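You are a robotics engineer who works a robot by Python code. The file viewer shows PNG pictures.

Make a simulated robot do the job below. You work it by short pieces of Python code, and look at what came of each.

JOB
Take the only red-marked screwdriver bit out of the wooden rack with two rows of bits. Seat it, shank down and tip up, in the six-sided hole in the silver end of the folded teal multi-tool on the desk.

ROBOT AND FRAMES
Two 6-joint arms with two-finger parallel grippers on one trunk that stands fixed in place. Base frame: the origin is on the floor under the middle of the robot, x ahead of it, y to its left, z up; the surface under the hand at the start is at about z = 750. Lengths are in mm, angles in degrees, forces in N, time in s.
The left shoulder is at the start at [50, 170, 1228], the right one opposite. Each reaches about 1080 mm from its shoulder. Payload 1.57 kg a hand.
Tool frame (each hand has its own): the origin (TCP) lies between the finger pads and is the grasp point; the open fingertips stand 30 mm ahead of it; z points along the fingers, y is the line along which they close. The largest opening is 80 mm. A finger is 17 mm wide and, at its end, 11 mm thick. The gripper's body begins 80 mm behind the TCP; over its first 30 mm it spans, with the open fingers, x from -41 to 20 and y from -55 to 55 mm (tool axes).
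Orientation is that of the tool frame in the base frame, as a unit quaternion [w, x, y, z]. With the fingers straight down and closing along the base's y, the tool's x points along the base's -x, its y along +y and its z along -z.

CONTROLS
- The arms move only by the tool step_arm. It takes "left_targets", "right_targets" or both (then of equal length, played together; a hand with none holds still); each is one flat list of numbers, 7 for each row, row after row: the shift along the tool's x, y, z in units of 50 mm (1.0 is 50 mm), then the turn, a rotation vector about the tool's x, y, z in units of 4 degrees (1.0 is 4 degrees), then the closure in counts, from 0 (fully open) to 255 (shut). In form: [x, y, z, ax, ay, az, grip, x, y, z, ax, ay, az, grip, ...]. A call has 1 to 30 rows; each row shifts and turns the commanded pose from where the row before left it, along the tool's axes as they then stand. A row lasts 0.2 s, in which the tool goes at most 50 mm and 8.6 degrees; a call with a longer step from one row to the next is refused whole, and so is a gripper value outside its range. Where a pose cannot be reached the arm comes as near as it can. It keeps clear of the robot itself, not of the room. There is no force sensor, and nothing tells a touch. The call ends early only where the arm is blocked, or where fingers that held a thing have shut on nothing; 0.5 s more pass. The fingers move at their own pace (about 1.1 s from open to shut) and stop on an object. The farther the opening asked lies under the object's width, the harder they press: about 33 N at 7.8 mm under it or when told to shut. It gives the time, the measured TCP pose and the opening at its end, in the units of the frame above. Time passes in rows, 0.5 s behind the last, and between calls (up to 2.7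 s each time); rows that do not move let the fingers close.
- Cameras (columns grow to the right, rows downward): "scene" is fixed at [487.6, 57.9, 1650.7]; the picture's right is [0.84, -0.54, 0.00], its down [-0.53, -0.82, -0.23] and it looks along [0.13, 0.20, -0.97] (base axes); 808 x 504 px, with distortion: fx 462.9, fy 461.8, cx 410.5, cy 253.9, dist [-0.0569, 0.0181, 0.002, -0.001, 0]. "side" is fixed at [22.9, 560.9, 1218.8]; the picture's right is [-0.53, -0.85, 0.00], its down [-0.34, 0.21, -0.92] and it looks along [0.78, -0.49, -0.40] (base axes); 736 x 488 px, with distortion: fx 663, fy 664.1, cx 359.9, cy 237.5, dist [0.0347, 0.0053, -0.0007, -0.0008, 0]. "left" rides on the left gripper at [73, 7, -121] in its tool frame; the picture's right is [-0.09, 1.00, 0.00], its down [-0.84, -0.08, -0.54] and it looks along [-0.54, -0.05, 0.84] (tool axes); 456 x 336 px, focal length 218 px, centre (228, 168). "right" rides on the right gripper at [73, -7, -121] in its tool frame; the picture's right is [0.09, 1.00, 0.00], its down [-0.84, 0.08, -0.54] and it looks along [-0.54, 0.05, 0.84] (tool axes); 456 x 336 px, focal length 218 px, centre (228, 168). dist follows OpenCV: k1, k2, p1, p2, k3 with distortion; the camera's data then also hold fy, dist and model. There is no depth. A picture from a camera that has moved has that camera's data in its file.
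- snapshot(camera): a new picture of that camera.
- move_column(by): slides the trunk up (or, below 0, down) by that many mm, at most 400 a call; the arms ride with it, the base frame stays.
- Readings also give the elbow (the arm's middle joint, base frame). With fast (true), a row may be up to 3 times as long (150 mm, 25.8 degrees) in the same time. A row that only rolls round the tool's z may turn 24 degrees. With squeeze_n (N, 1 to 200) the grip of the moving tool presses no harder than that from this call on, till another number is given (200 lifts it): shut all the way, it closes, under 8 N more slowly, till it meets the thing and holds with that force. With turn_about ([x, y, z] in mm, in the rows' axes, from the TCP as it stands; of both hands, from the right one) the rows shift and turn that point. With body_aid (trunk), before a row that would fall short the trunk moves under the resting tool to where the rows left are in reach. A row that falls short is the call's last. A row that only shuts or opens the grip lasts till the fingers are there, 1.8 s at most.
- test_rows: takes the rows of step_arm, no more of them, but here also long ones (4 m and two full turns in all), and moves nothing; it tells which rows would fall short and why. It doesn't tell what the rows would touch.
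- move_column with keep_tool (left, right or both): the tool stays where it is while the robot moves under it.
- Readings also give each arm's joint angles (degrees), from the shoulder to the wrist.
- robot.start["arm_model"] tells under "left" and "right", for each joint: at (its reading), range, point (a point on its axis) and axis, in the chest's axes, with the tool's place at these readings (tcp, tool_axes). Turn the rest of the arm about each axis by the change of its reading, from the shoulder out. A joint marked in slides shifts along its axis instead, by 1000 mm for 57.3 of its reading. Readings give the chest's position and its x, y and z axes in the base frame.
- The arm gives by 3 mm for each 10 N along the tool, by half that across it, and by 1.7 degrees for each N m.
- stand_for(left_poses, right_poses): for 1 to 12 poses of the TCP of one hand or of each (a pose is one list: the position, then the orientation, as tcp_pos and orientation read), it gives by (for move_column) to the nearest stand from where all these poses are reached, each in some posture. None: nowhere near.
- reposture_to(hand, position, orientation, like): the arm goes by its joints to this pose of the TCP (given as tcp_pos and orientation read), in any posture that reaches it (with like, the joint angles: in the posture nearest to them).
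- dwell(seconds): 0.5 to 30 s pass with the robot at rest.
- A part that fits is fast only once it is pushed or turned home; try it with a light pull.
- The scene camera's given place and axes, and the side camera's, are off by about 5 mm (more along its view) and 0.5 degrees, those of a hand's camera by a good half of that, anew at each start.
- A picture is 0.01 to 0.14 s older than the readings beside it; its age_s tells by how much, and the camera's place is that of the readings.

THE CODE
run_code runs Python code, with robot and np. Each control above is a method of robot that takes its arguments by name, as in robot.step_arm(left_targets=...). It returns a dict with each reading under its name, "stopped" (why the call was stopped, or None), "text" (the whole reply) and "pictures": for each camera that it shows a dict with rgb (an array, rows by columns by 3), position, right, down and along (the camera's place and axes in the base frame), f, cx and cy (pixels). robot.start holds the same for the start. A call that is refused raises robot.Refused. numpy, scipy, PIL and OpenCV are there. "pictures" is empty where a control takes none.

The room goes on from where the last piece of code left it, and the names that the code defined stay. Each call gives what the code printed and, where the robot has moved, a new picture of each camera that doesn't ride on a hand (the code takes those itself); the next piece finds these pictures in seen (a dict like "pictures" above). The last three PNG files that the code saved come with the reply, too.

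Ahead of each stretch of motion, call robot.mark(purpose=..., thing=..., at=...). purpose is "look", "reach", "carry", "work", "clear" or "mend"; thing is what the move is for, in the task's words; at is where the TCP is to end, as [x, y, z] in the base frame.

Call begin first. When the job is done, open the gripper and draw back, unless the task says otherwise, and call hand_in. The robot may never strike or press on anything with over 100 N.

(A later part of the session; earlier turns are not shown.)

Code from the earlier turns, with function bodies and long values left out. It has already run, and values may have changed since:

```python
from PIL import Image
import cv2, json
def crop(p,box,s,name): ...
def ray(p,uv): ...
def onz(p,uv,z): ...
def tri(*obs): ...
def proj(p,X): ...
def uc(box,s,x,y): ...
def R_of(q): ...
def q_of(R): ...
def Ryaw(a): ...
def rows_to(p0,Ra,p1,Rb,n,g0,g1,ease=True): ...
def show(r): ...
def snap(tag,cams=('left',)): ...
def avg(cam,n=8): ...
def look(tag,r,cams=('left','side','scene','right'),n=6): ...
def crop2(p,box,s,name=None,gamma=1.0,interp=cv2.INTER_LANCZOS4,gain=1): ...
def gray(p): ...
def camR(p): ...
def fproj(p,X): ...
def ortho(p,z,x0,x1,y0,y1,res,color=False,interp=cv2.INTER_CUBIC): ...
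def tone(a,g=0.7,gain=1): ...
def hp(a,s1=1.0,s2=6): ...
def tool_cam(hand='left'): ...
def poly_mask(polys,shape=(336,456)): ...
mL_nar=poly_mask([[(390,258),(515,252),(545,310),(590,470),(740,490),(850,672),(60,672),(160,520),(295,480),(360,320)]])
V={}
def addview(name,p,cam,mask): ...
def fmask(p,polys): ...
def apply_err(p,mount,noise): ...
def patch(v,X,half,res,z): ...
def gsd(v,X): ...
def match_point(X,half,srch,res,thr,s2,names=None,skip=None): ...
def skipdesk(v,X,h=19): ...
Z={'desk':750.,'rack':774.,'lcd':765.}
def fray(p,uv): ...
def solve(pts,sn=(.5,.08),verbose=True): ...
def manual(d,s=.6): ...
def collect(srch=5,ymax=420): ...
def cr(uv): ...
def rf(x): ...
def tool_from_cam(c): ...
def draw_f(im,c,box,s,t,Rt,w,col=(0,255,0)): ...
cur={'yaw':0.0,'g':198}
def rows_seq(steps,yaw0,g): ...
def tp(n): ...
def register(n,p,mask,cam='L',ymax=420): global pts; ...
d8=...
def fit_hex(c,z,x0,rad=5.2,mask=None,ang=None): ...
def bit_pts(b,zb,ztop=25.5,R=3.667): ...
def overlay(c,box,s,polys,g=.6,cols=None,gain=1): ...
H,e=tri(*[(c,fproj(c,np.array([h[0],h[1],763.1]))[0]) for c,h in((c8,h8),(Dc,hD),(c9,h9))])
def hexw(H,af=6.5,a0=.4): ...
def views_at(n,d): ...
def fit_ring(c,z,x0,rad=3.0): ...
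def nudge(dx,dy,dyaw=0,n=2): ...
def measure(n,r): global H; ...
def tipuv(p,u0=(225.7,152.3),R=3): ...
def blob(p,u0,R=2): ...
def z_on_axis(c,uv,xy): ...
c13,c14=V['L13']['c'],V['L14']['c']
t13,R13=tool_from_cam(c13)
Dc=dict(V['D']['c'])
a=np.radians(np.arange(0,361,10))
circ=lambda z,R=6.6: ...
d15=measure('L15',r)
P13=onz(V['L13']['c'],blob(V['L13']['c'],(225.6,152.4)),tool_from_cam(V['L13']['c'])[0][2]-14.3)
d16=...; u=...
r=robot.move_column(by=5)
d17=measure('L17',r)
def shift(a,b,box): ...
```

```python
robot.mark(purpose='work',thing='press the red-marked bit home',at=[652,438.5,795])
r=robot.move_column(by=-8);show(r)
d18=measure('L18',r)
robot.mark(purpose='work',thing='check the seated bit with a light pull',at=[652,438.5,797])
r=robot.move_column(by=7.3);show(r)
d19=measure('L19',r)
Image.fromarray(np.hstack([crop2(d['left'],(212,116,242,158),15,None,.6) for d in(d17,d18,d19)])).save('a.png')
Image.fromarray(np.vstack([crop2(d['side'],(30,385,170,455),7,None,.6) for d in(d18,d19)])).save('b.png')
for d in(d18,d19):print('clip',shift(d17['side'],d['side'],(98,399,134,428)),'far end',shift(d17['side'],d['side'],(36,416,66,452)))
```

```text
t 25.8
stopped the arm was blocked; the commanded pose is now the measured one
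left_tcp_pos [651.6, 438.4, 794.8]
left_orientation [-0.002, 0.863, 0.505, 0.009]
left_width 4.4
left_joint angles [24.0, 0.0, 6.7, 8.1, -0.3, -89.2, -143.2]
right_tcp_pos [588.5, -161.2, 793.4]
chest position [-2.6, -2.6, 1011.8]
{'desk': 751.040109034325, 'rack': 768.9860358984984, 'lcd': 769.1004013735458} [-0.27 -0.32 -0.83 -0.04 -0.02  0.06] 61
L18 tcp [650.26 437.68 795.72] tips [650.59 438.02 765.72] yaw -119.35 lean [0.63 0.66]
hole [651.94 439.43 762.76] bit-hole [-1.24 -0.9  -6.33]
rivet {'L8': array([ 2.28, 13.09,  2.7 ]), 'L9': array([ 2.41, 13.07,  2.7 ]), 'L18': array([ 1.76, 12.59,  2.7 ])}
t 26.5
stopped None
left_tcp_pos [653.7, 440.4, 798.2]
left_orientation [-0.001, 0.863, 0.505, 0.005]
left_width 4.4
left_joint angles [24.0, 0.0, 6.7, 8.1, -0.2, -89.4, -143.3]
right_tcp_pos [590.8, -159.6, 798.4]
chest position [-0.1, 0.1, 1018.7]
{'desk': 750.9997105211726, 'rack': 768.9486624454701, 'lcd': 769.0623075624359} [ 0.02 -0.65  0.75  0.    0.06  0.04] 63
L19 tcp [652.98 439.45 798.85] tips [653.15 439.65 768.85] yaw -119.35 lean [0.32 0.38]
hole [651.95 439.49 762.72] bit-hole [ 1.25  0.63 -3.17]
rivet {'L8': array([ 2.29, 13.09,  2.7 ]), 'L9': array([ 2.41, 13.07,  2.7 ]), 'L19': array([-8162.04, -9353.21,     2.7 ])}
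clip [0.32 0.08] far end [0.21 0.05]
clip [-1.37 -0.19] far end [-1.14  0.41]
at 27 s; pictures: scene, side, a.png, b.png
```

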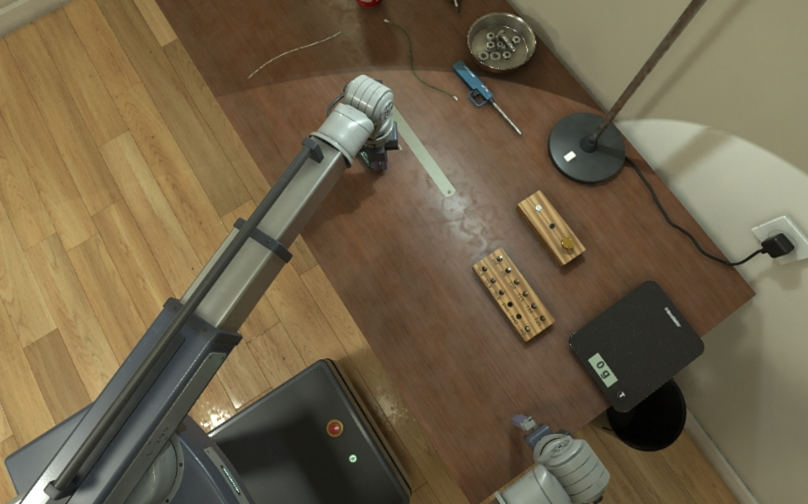

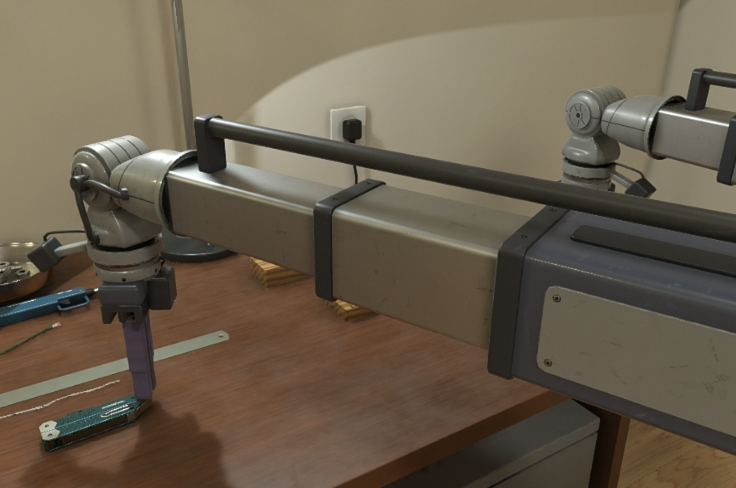

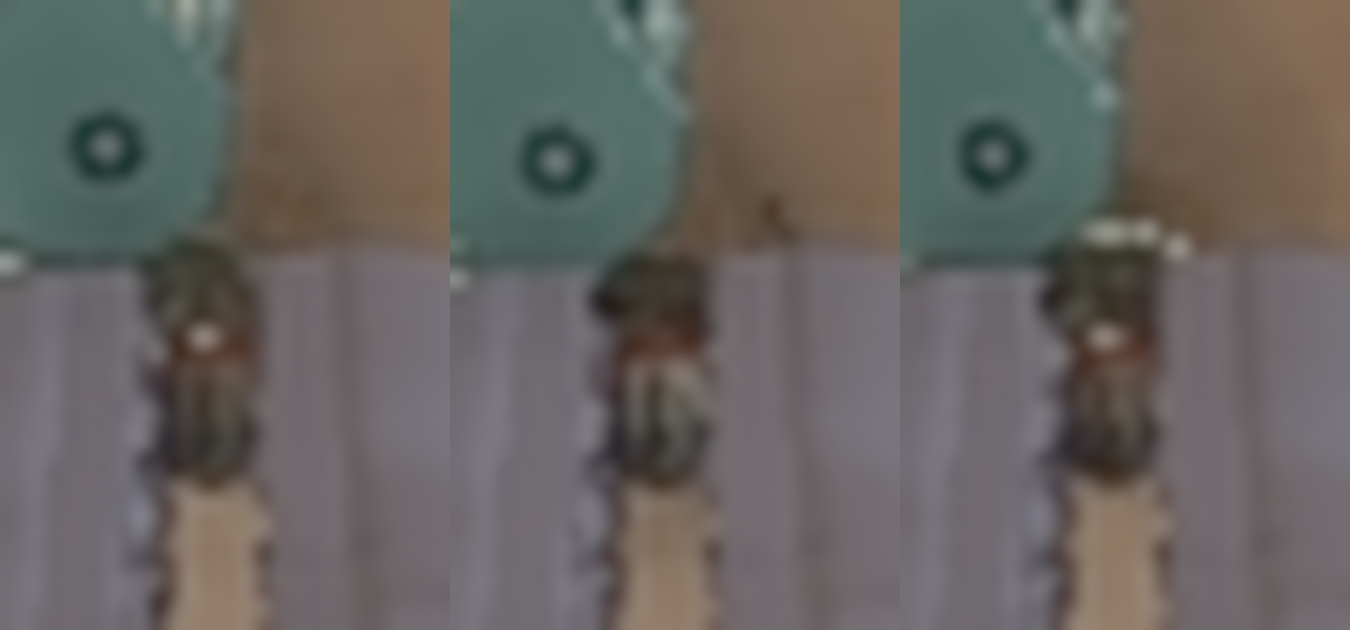

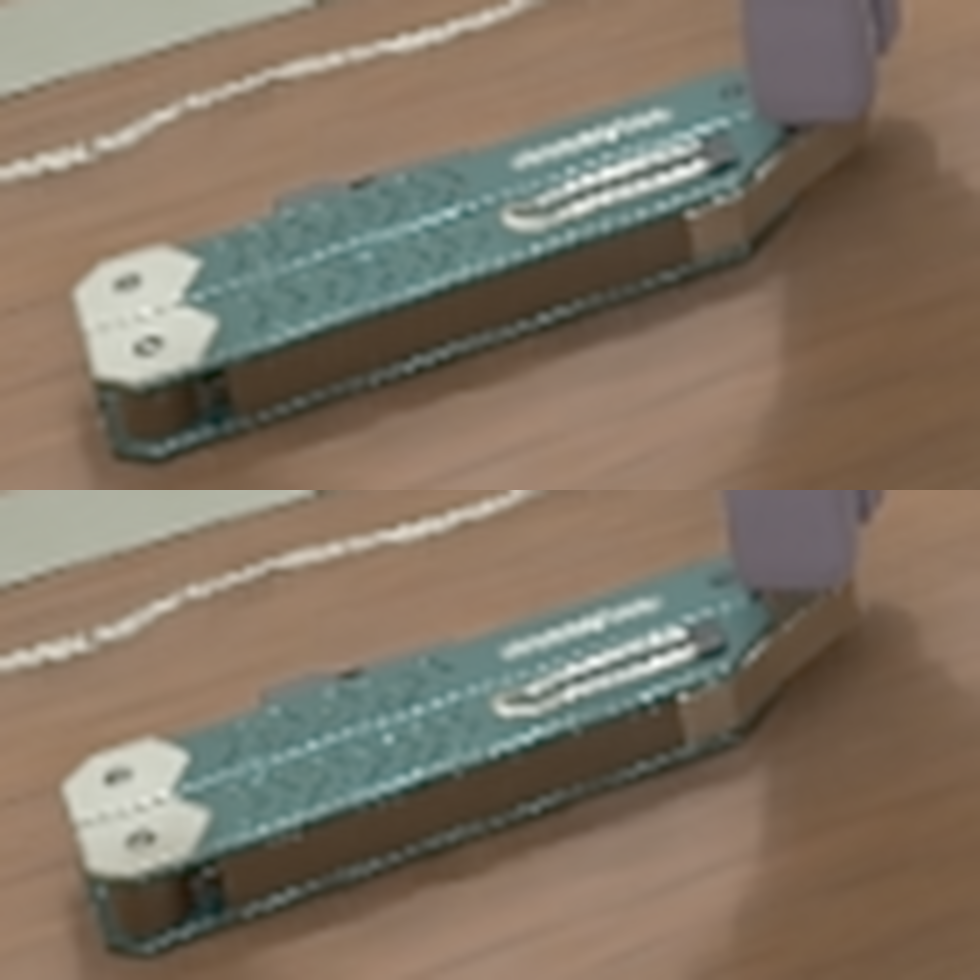

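```python
robot.mark(purpose='work',thing='seat the red-marked bit on its stop',at=[653,440,795.3])
r=robot.move_column(by=-2.8);show(r)
robot.mark(purpose='clear',thing='red-marked bit seated in the multi-tool',at=[653,440,895])
r=robot.step_arm(left_targets=[0,0,0,0,0,0,209]);show(r);cur['g']=209
d20=look('released',r,('left','side'),n=16)
if r['left_width']>11:
    r=robot.move_column(by=100);show(r)
    d21=look('clear',r,('left','side','scene'),n=20)
    register('L20',d20['left'],mL_nar,ymax=640);register('L21',d21['left'],mL_nar,ymax=640)
    Image.fromarray(np.hstack([crop2(d20['left'],(208,116,246,158),16,None,.6),crop2(d21['left'],(208,84,246,126),16,None,.6)])).save('a.png')
    crop2(d21['side'],(110,372,170,422),20,'b.png',.7)
    crop2(d21['scene'],(455,175,605,355),5,'c.png',.8)
```

```text
t 27.2
stopped None
left_tcp_pos [653.8, 441.0, 794.3]
left_orientation [-0.001, 0.863, 0.505, 0.004]
left_width 4.4
left_joint angles [24.0, 0.0, 6.8, 8.1, -0.2, -89.5, -143.3]
right_tcp_pos [590.5, -159.5, 795.9]
chest position [-0.2, 1.4, 1016.3]
t 28.2
stopped None
left_tcp_pos [654.4, 439.5, 795.1]
left_orientation [-0.001, 0.863, 0.505, 0.004]
left_width 14.7
left_joint angles [24.0, 0.0, 6.8, 8.1, -0.2, -89.6, -143.2]
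right_tcp_pos [590.6, -159.5, 796.0]
chest position [-0.1, 1.5, 1016.4]
t 29.9
stopped None
left_tcp_pos [654.4, 440.7, 895.8]
left_orientation [-0.001, 0.863, 0.506, 0.003]
left_width 14.7
left_joint angles [24.0, 0.0, 6.8, 8.1, -0.2, -89.6, -143.3]
right_tcp_pos [590.2, -159.7, 895.5]
chest position [-0.2, 0.9, 1116.2]
{'desk': 750.947889824955, 'rack': 768.9010959225316, 'lcd': 769.0042775802484} [ 1.25 -0.01 -0.34  0.04 -0.01  0.06] 63
{'desk': 750.9573596017543, 'rack': 768.919326713385, 'lcd': 769.0184230260109} [0.35 0.16 0.6  0.06 0.02 0.02] 107
at 30 s; pictures: scene, side, a.png, b.png, c.png
```

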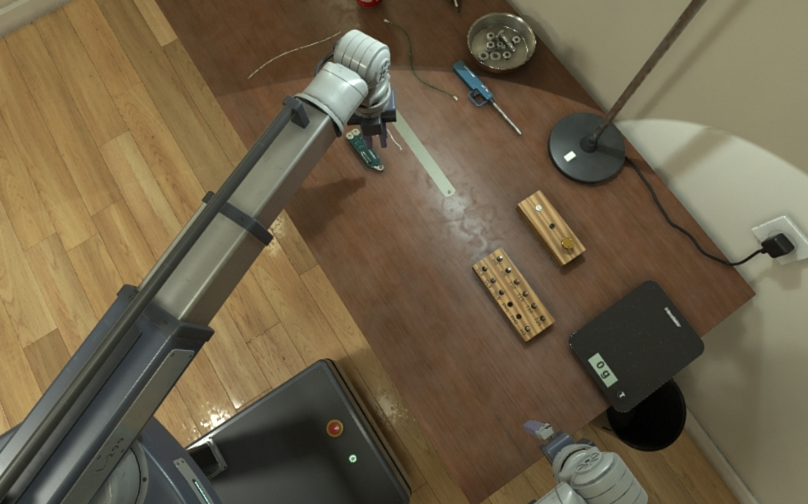

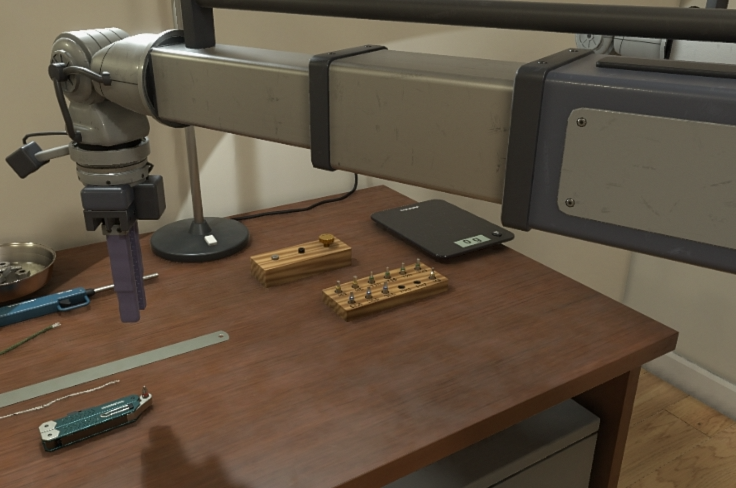

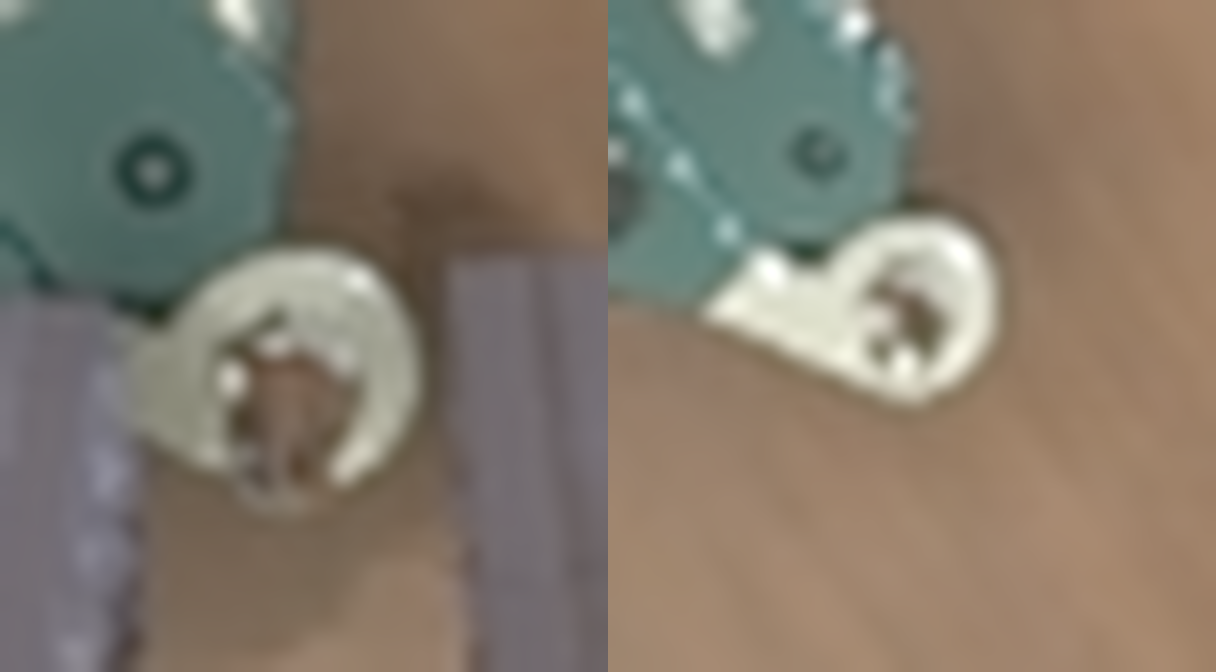

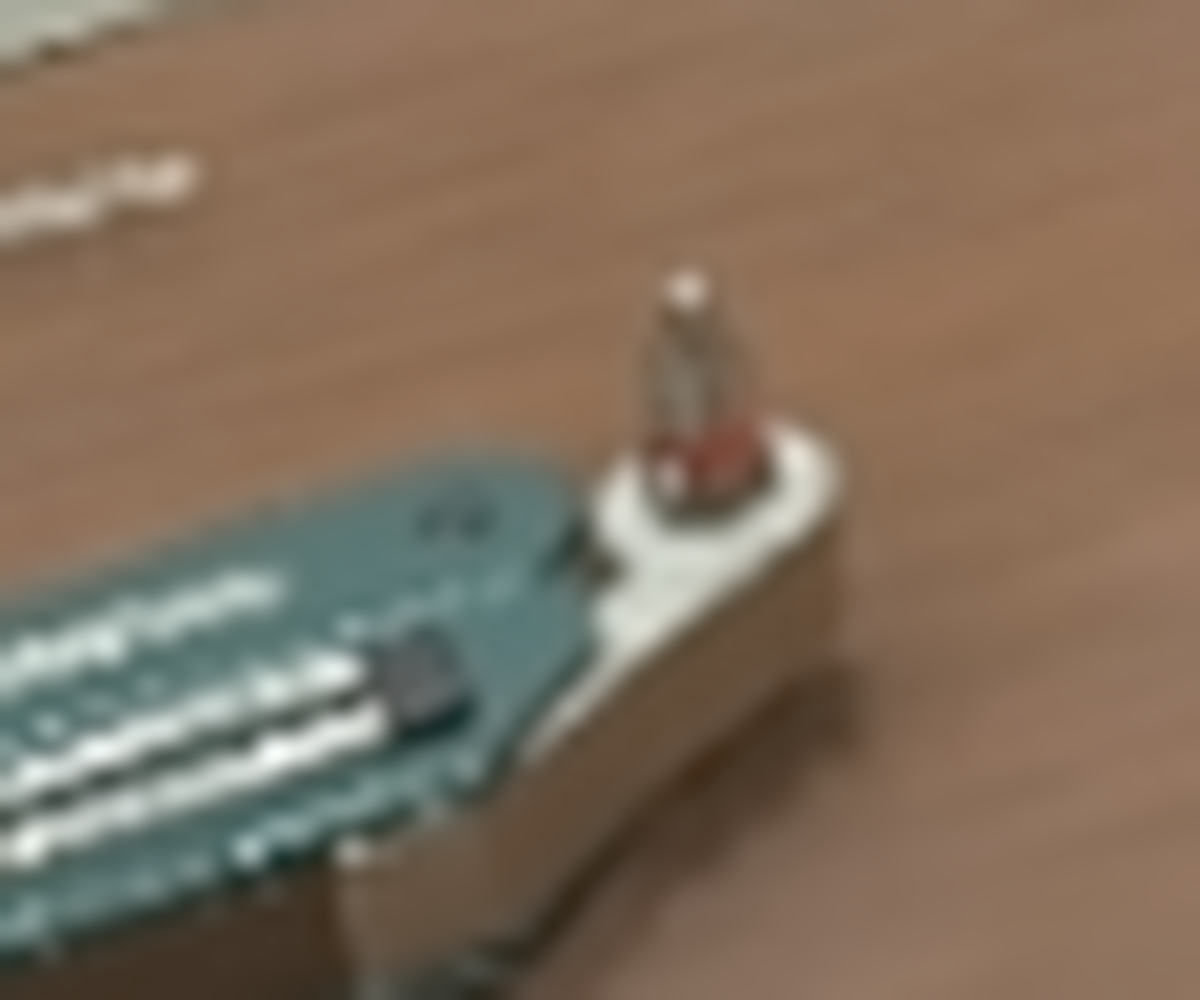

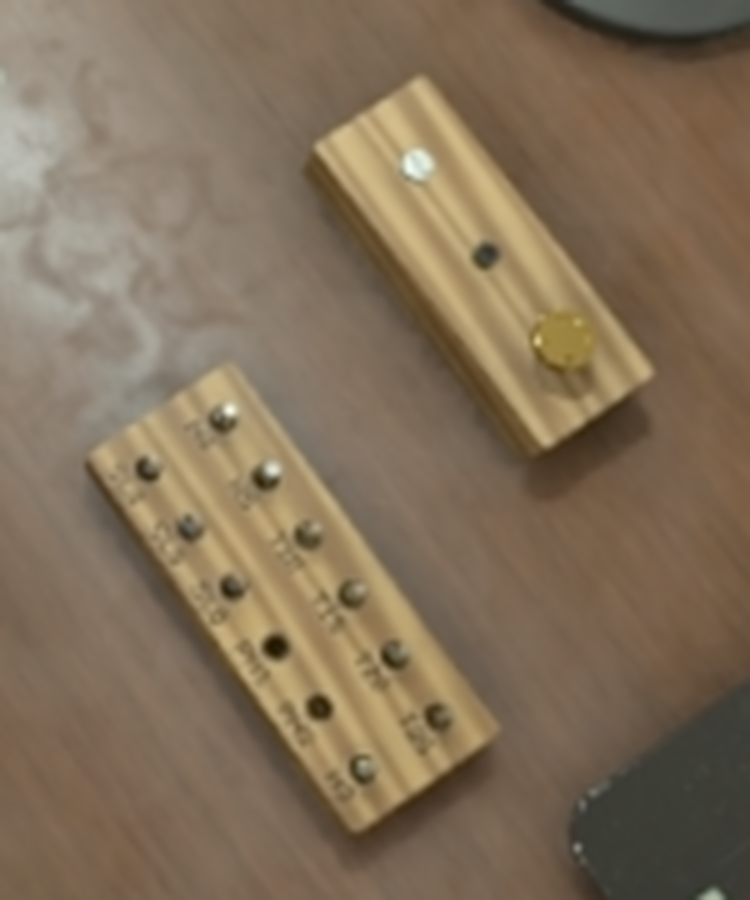

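```python
cD=V['D']['c'];c21=V['L21']['c']
tip,e=tri((cD,uc((110,372),20,686,288)),(c21,uc((208,84),16,905-608,363)));print('tip',tip,e,'above desk',tip[2]-Z['desk'])
eye,e=tri((cD,uc((110,372),20,716,493)),(c21,uc((208,84),16,906-608,309)));print('eye',eye,e,'moved',eye-H,'tip-eye',tip-eye)
```

```text
tip [653.78 440.59 776.07] [0.11, 0.11] above desk 25.115885615406796
eye [653.7  440.55 762.62] [0.07, 0.07] moved [ 1.75  1.06 -0.1 ] tip-eye [ 0.08  0.04 13.45]
at 30 s; pictures: none, as the robot has not moved
```

Request:
hand_in()

```text
Handed in.
```

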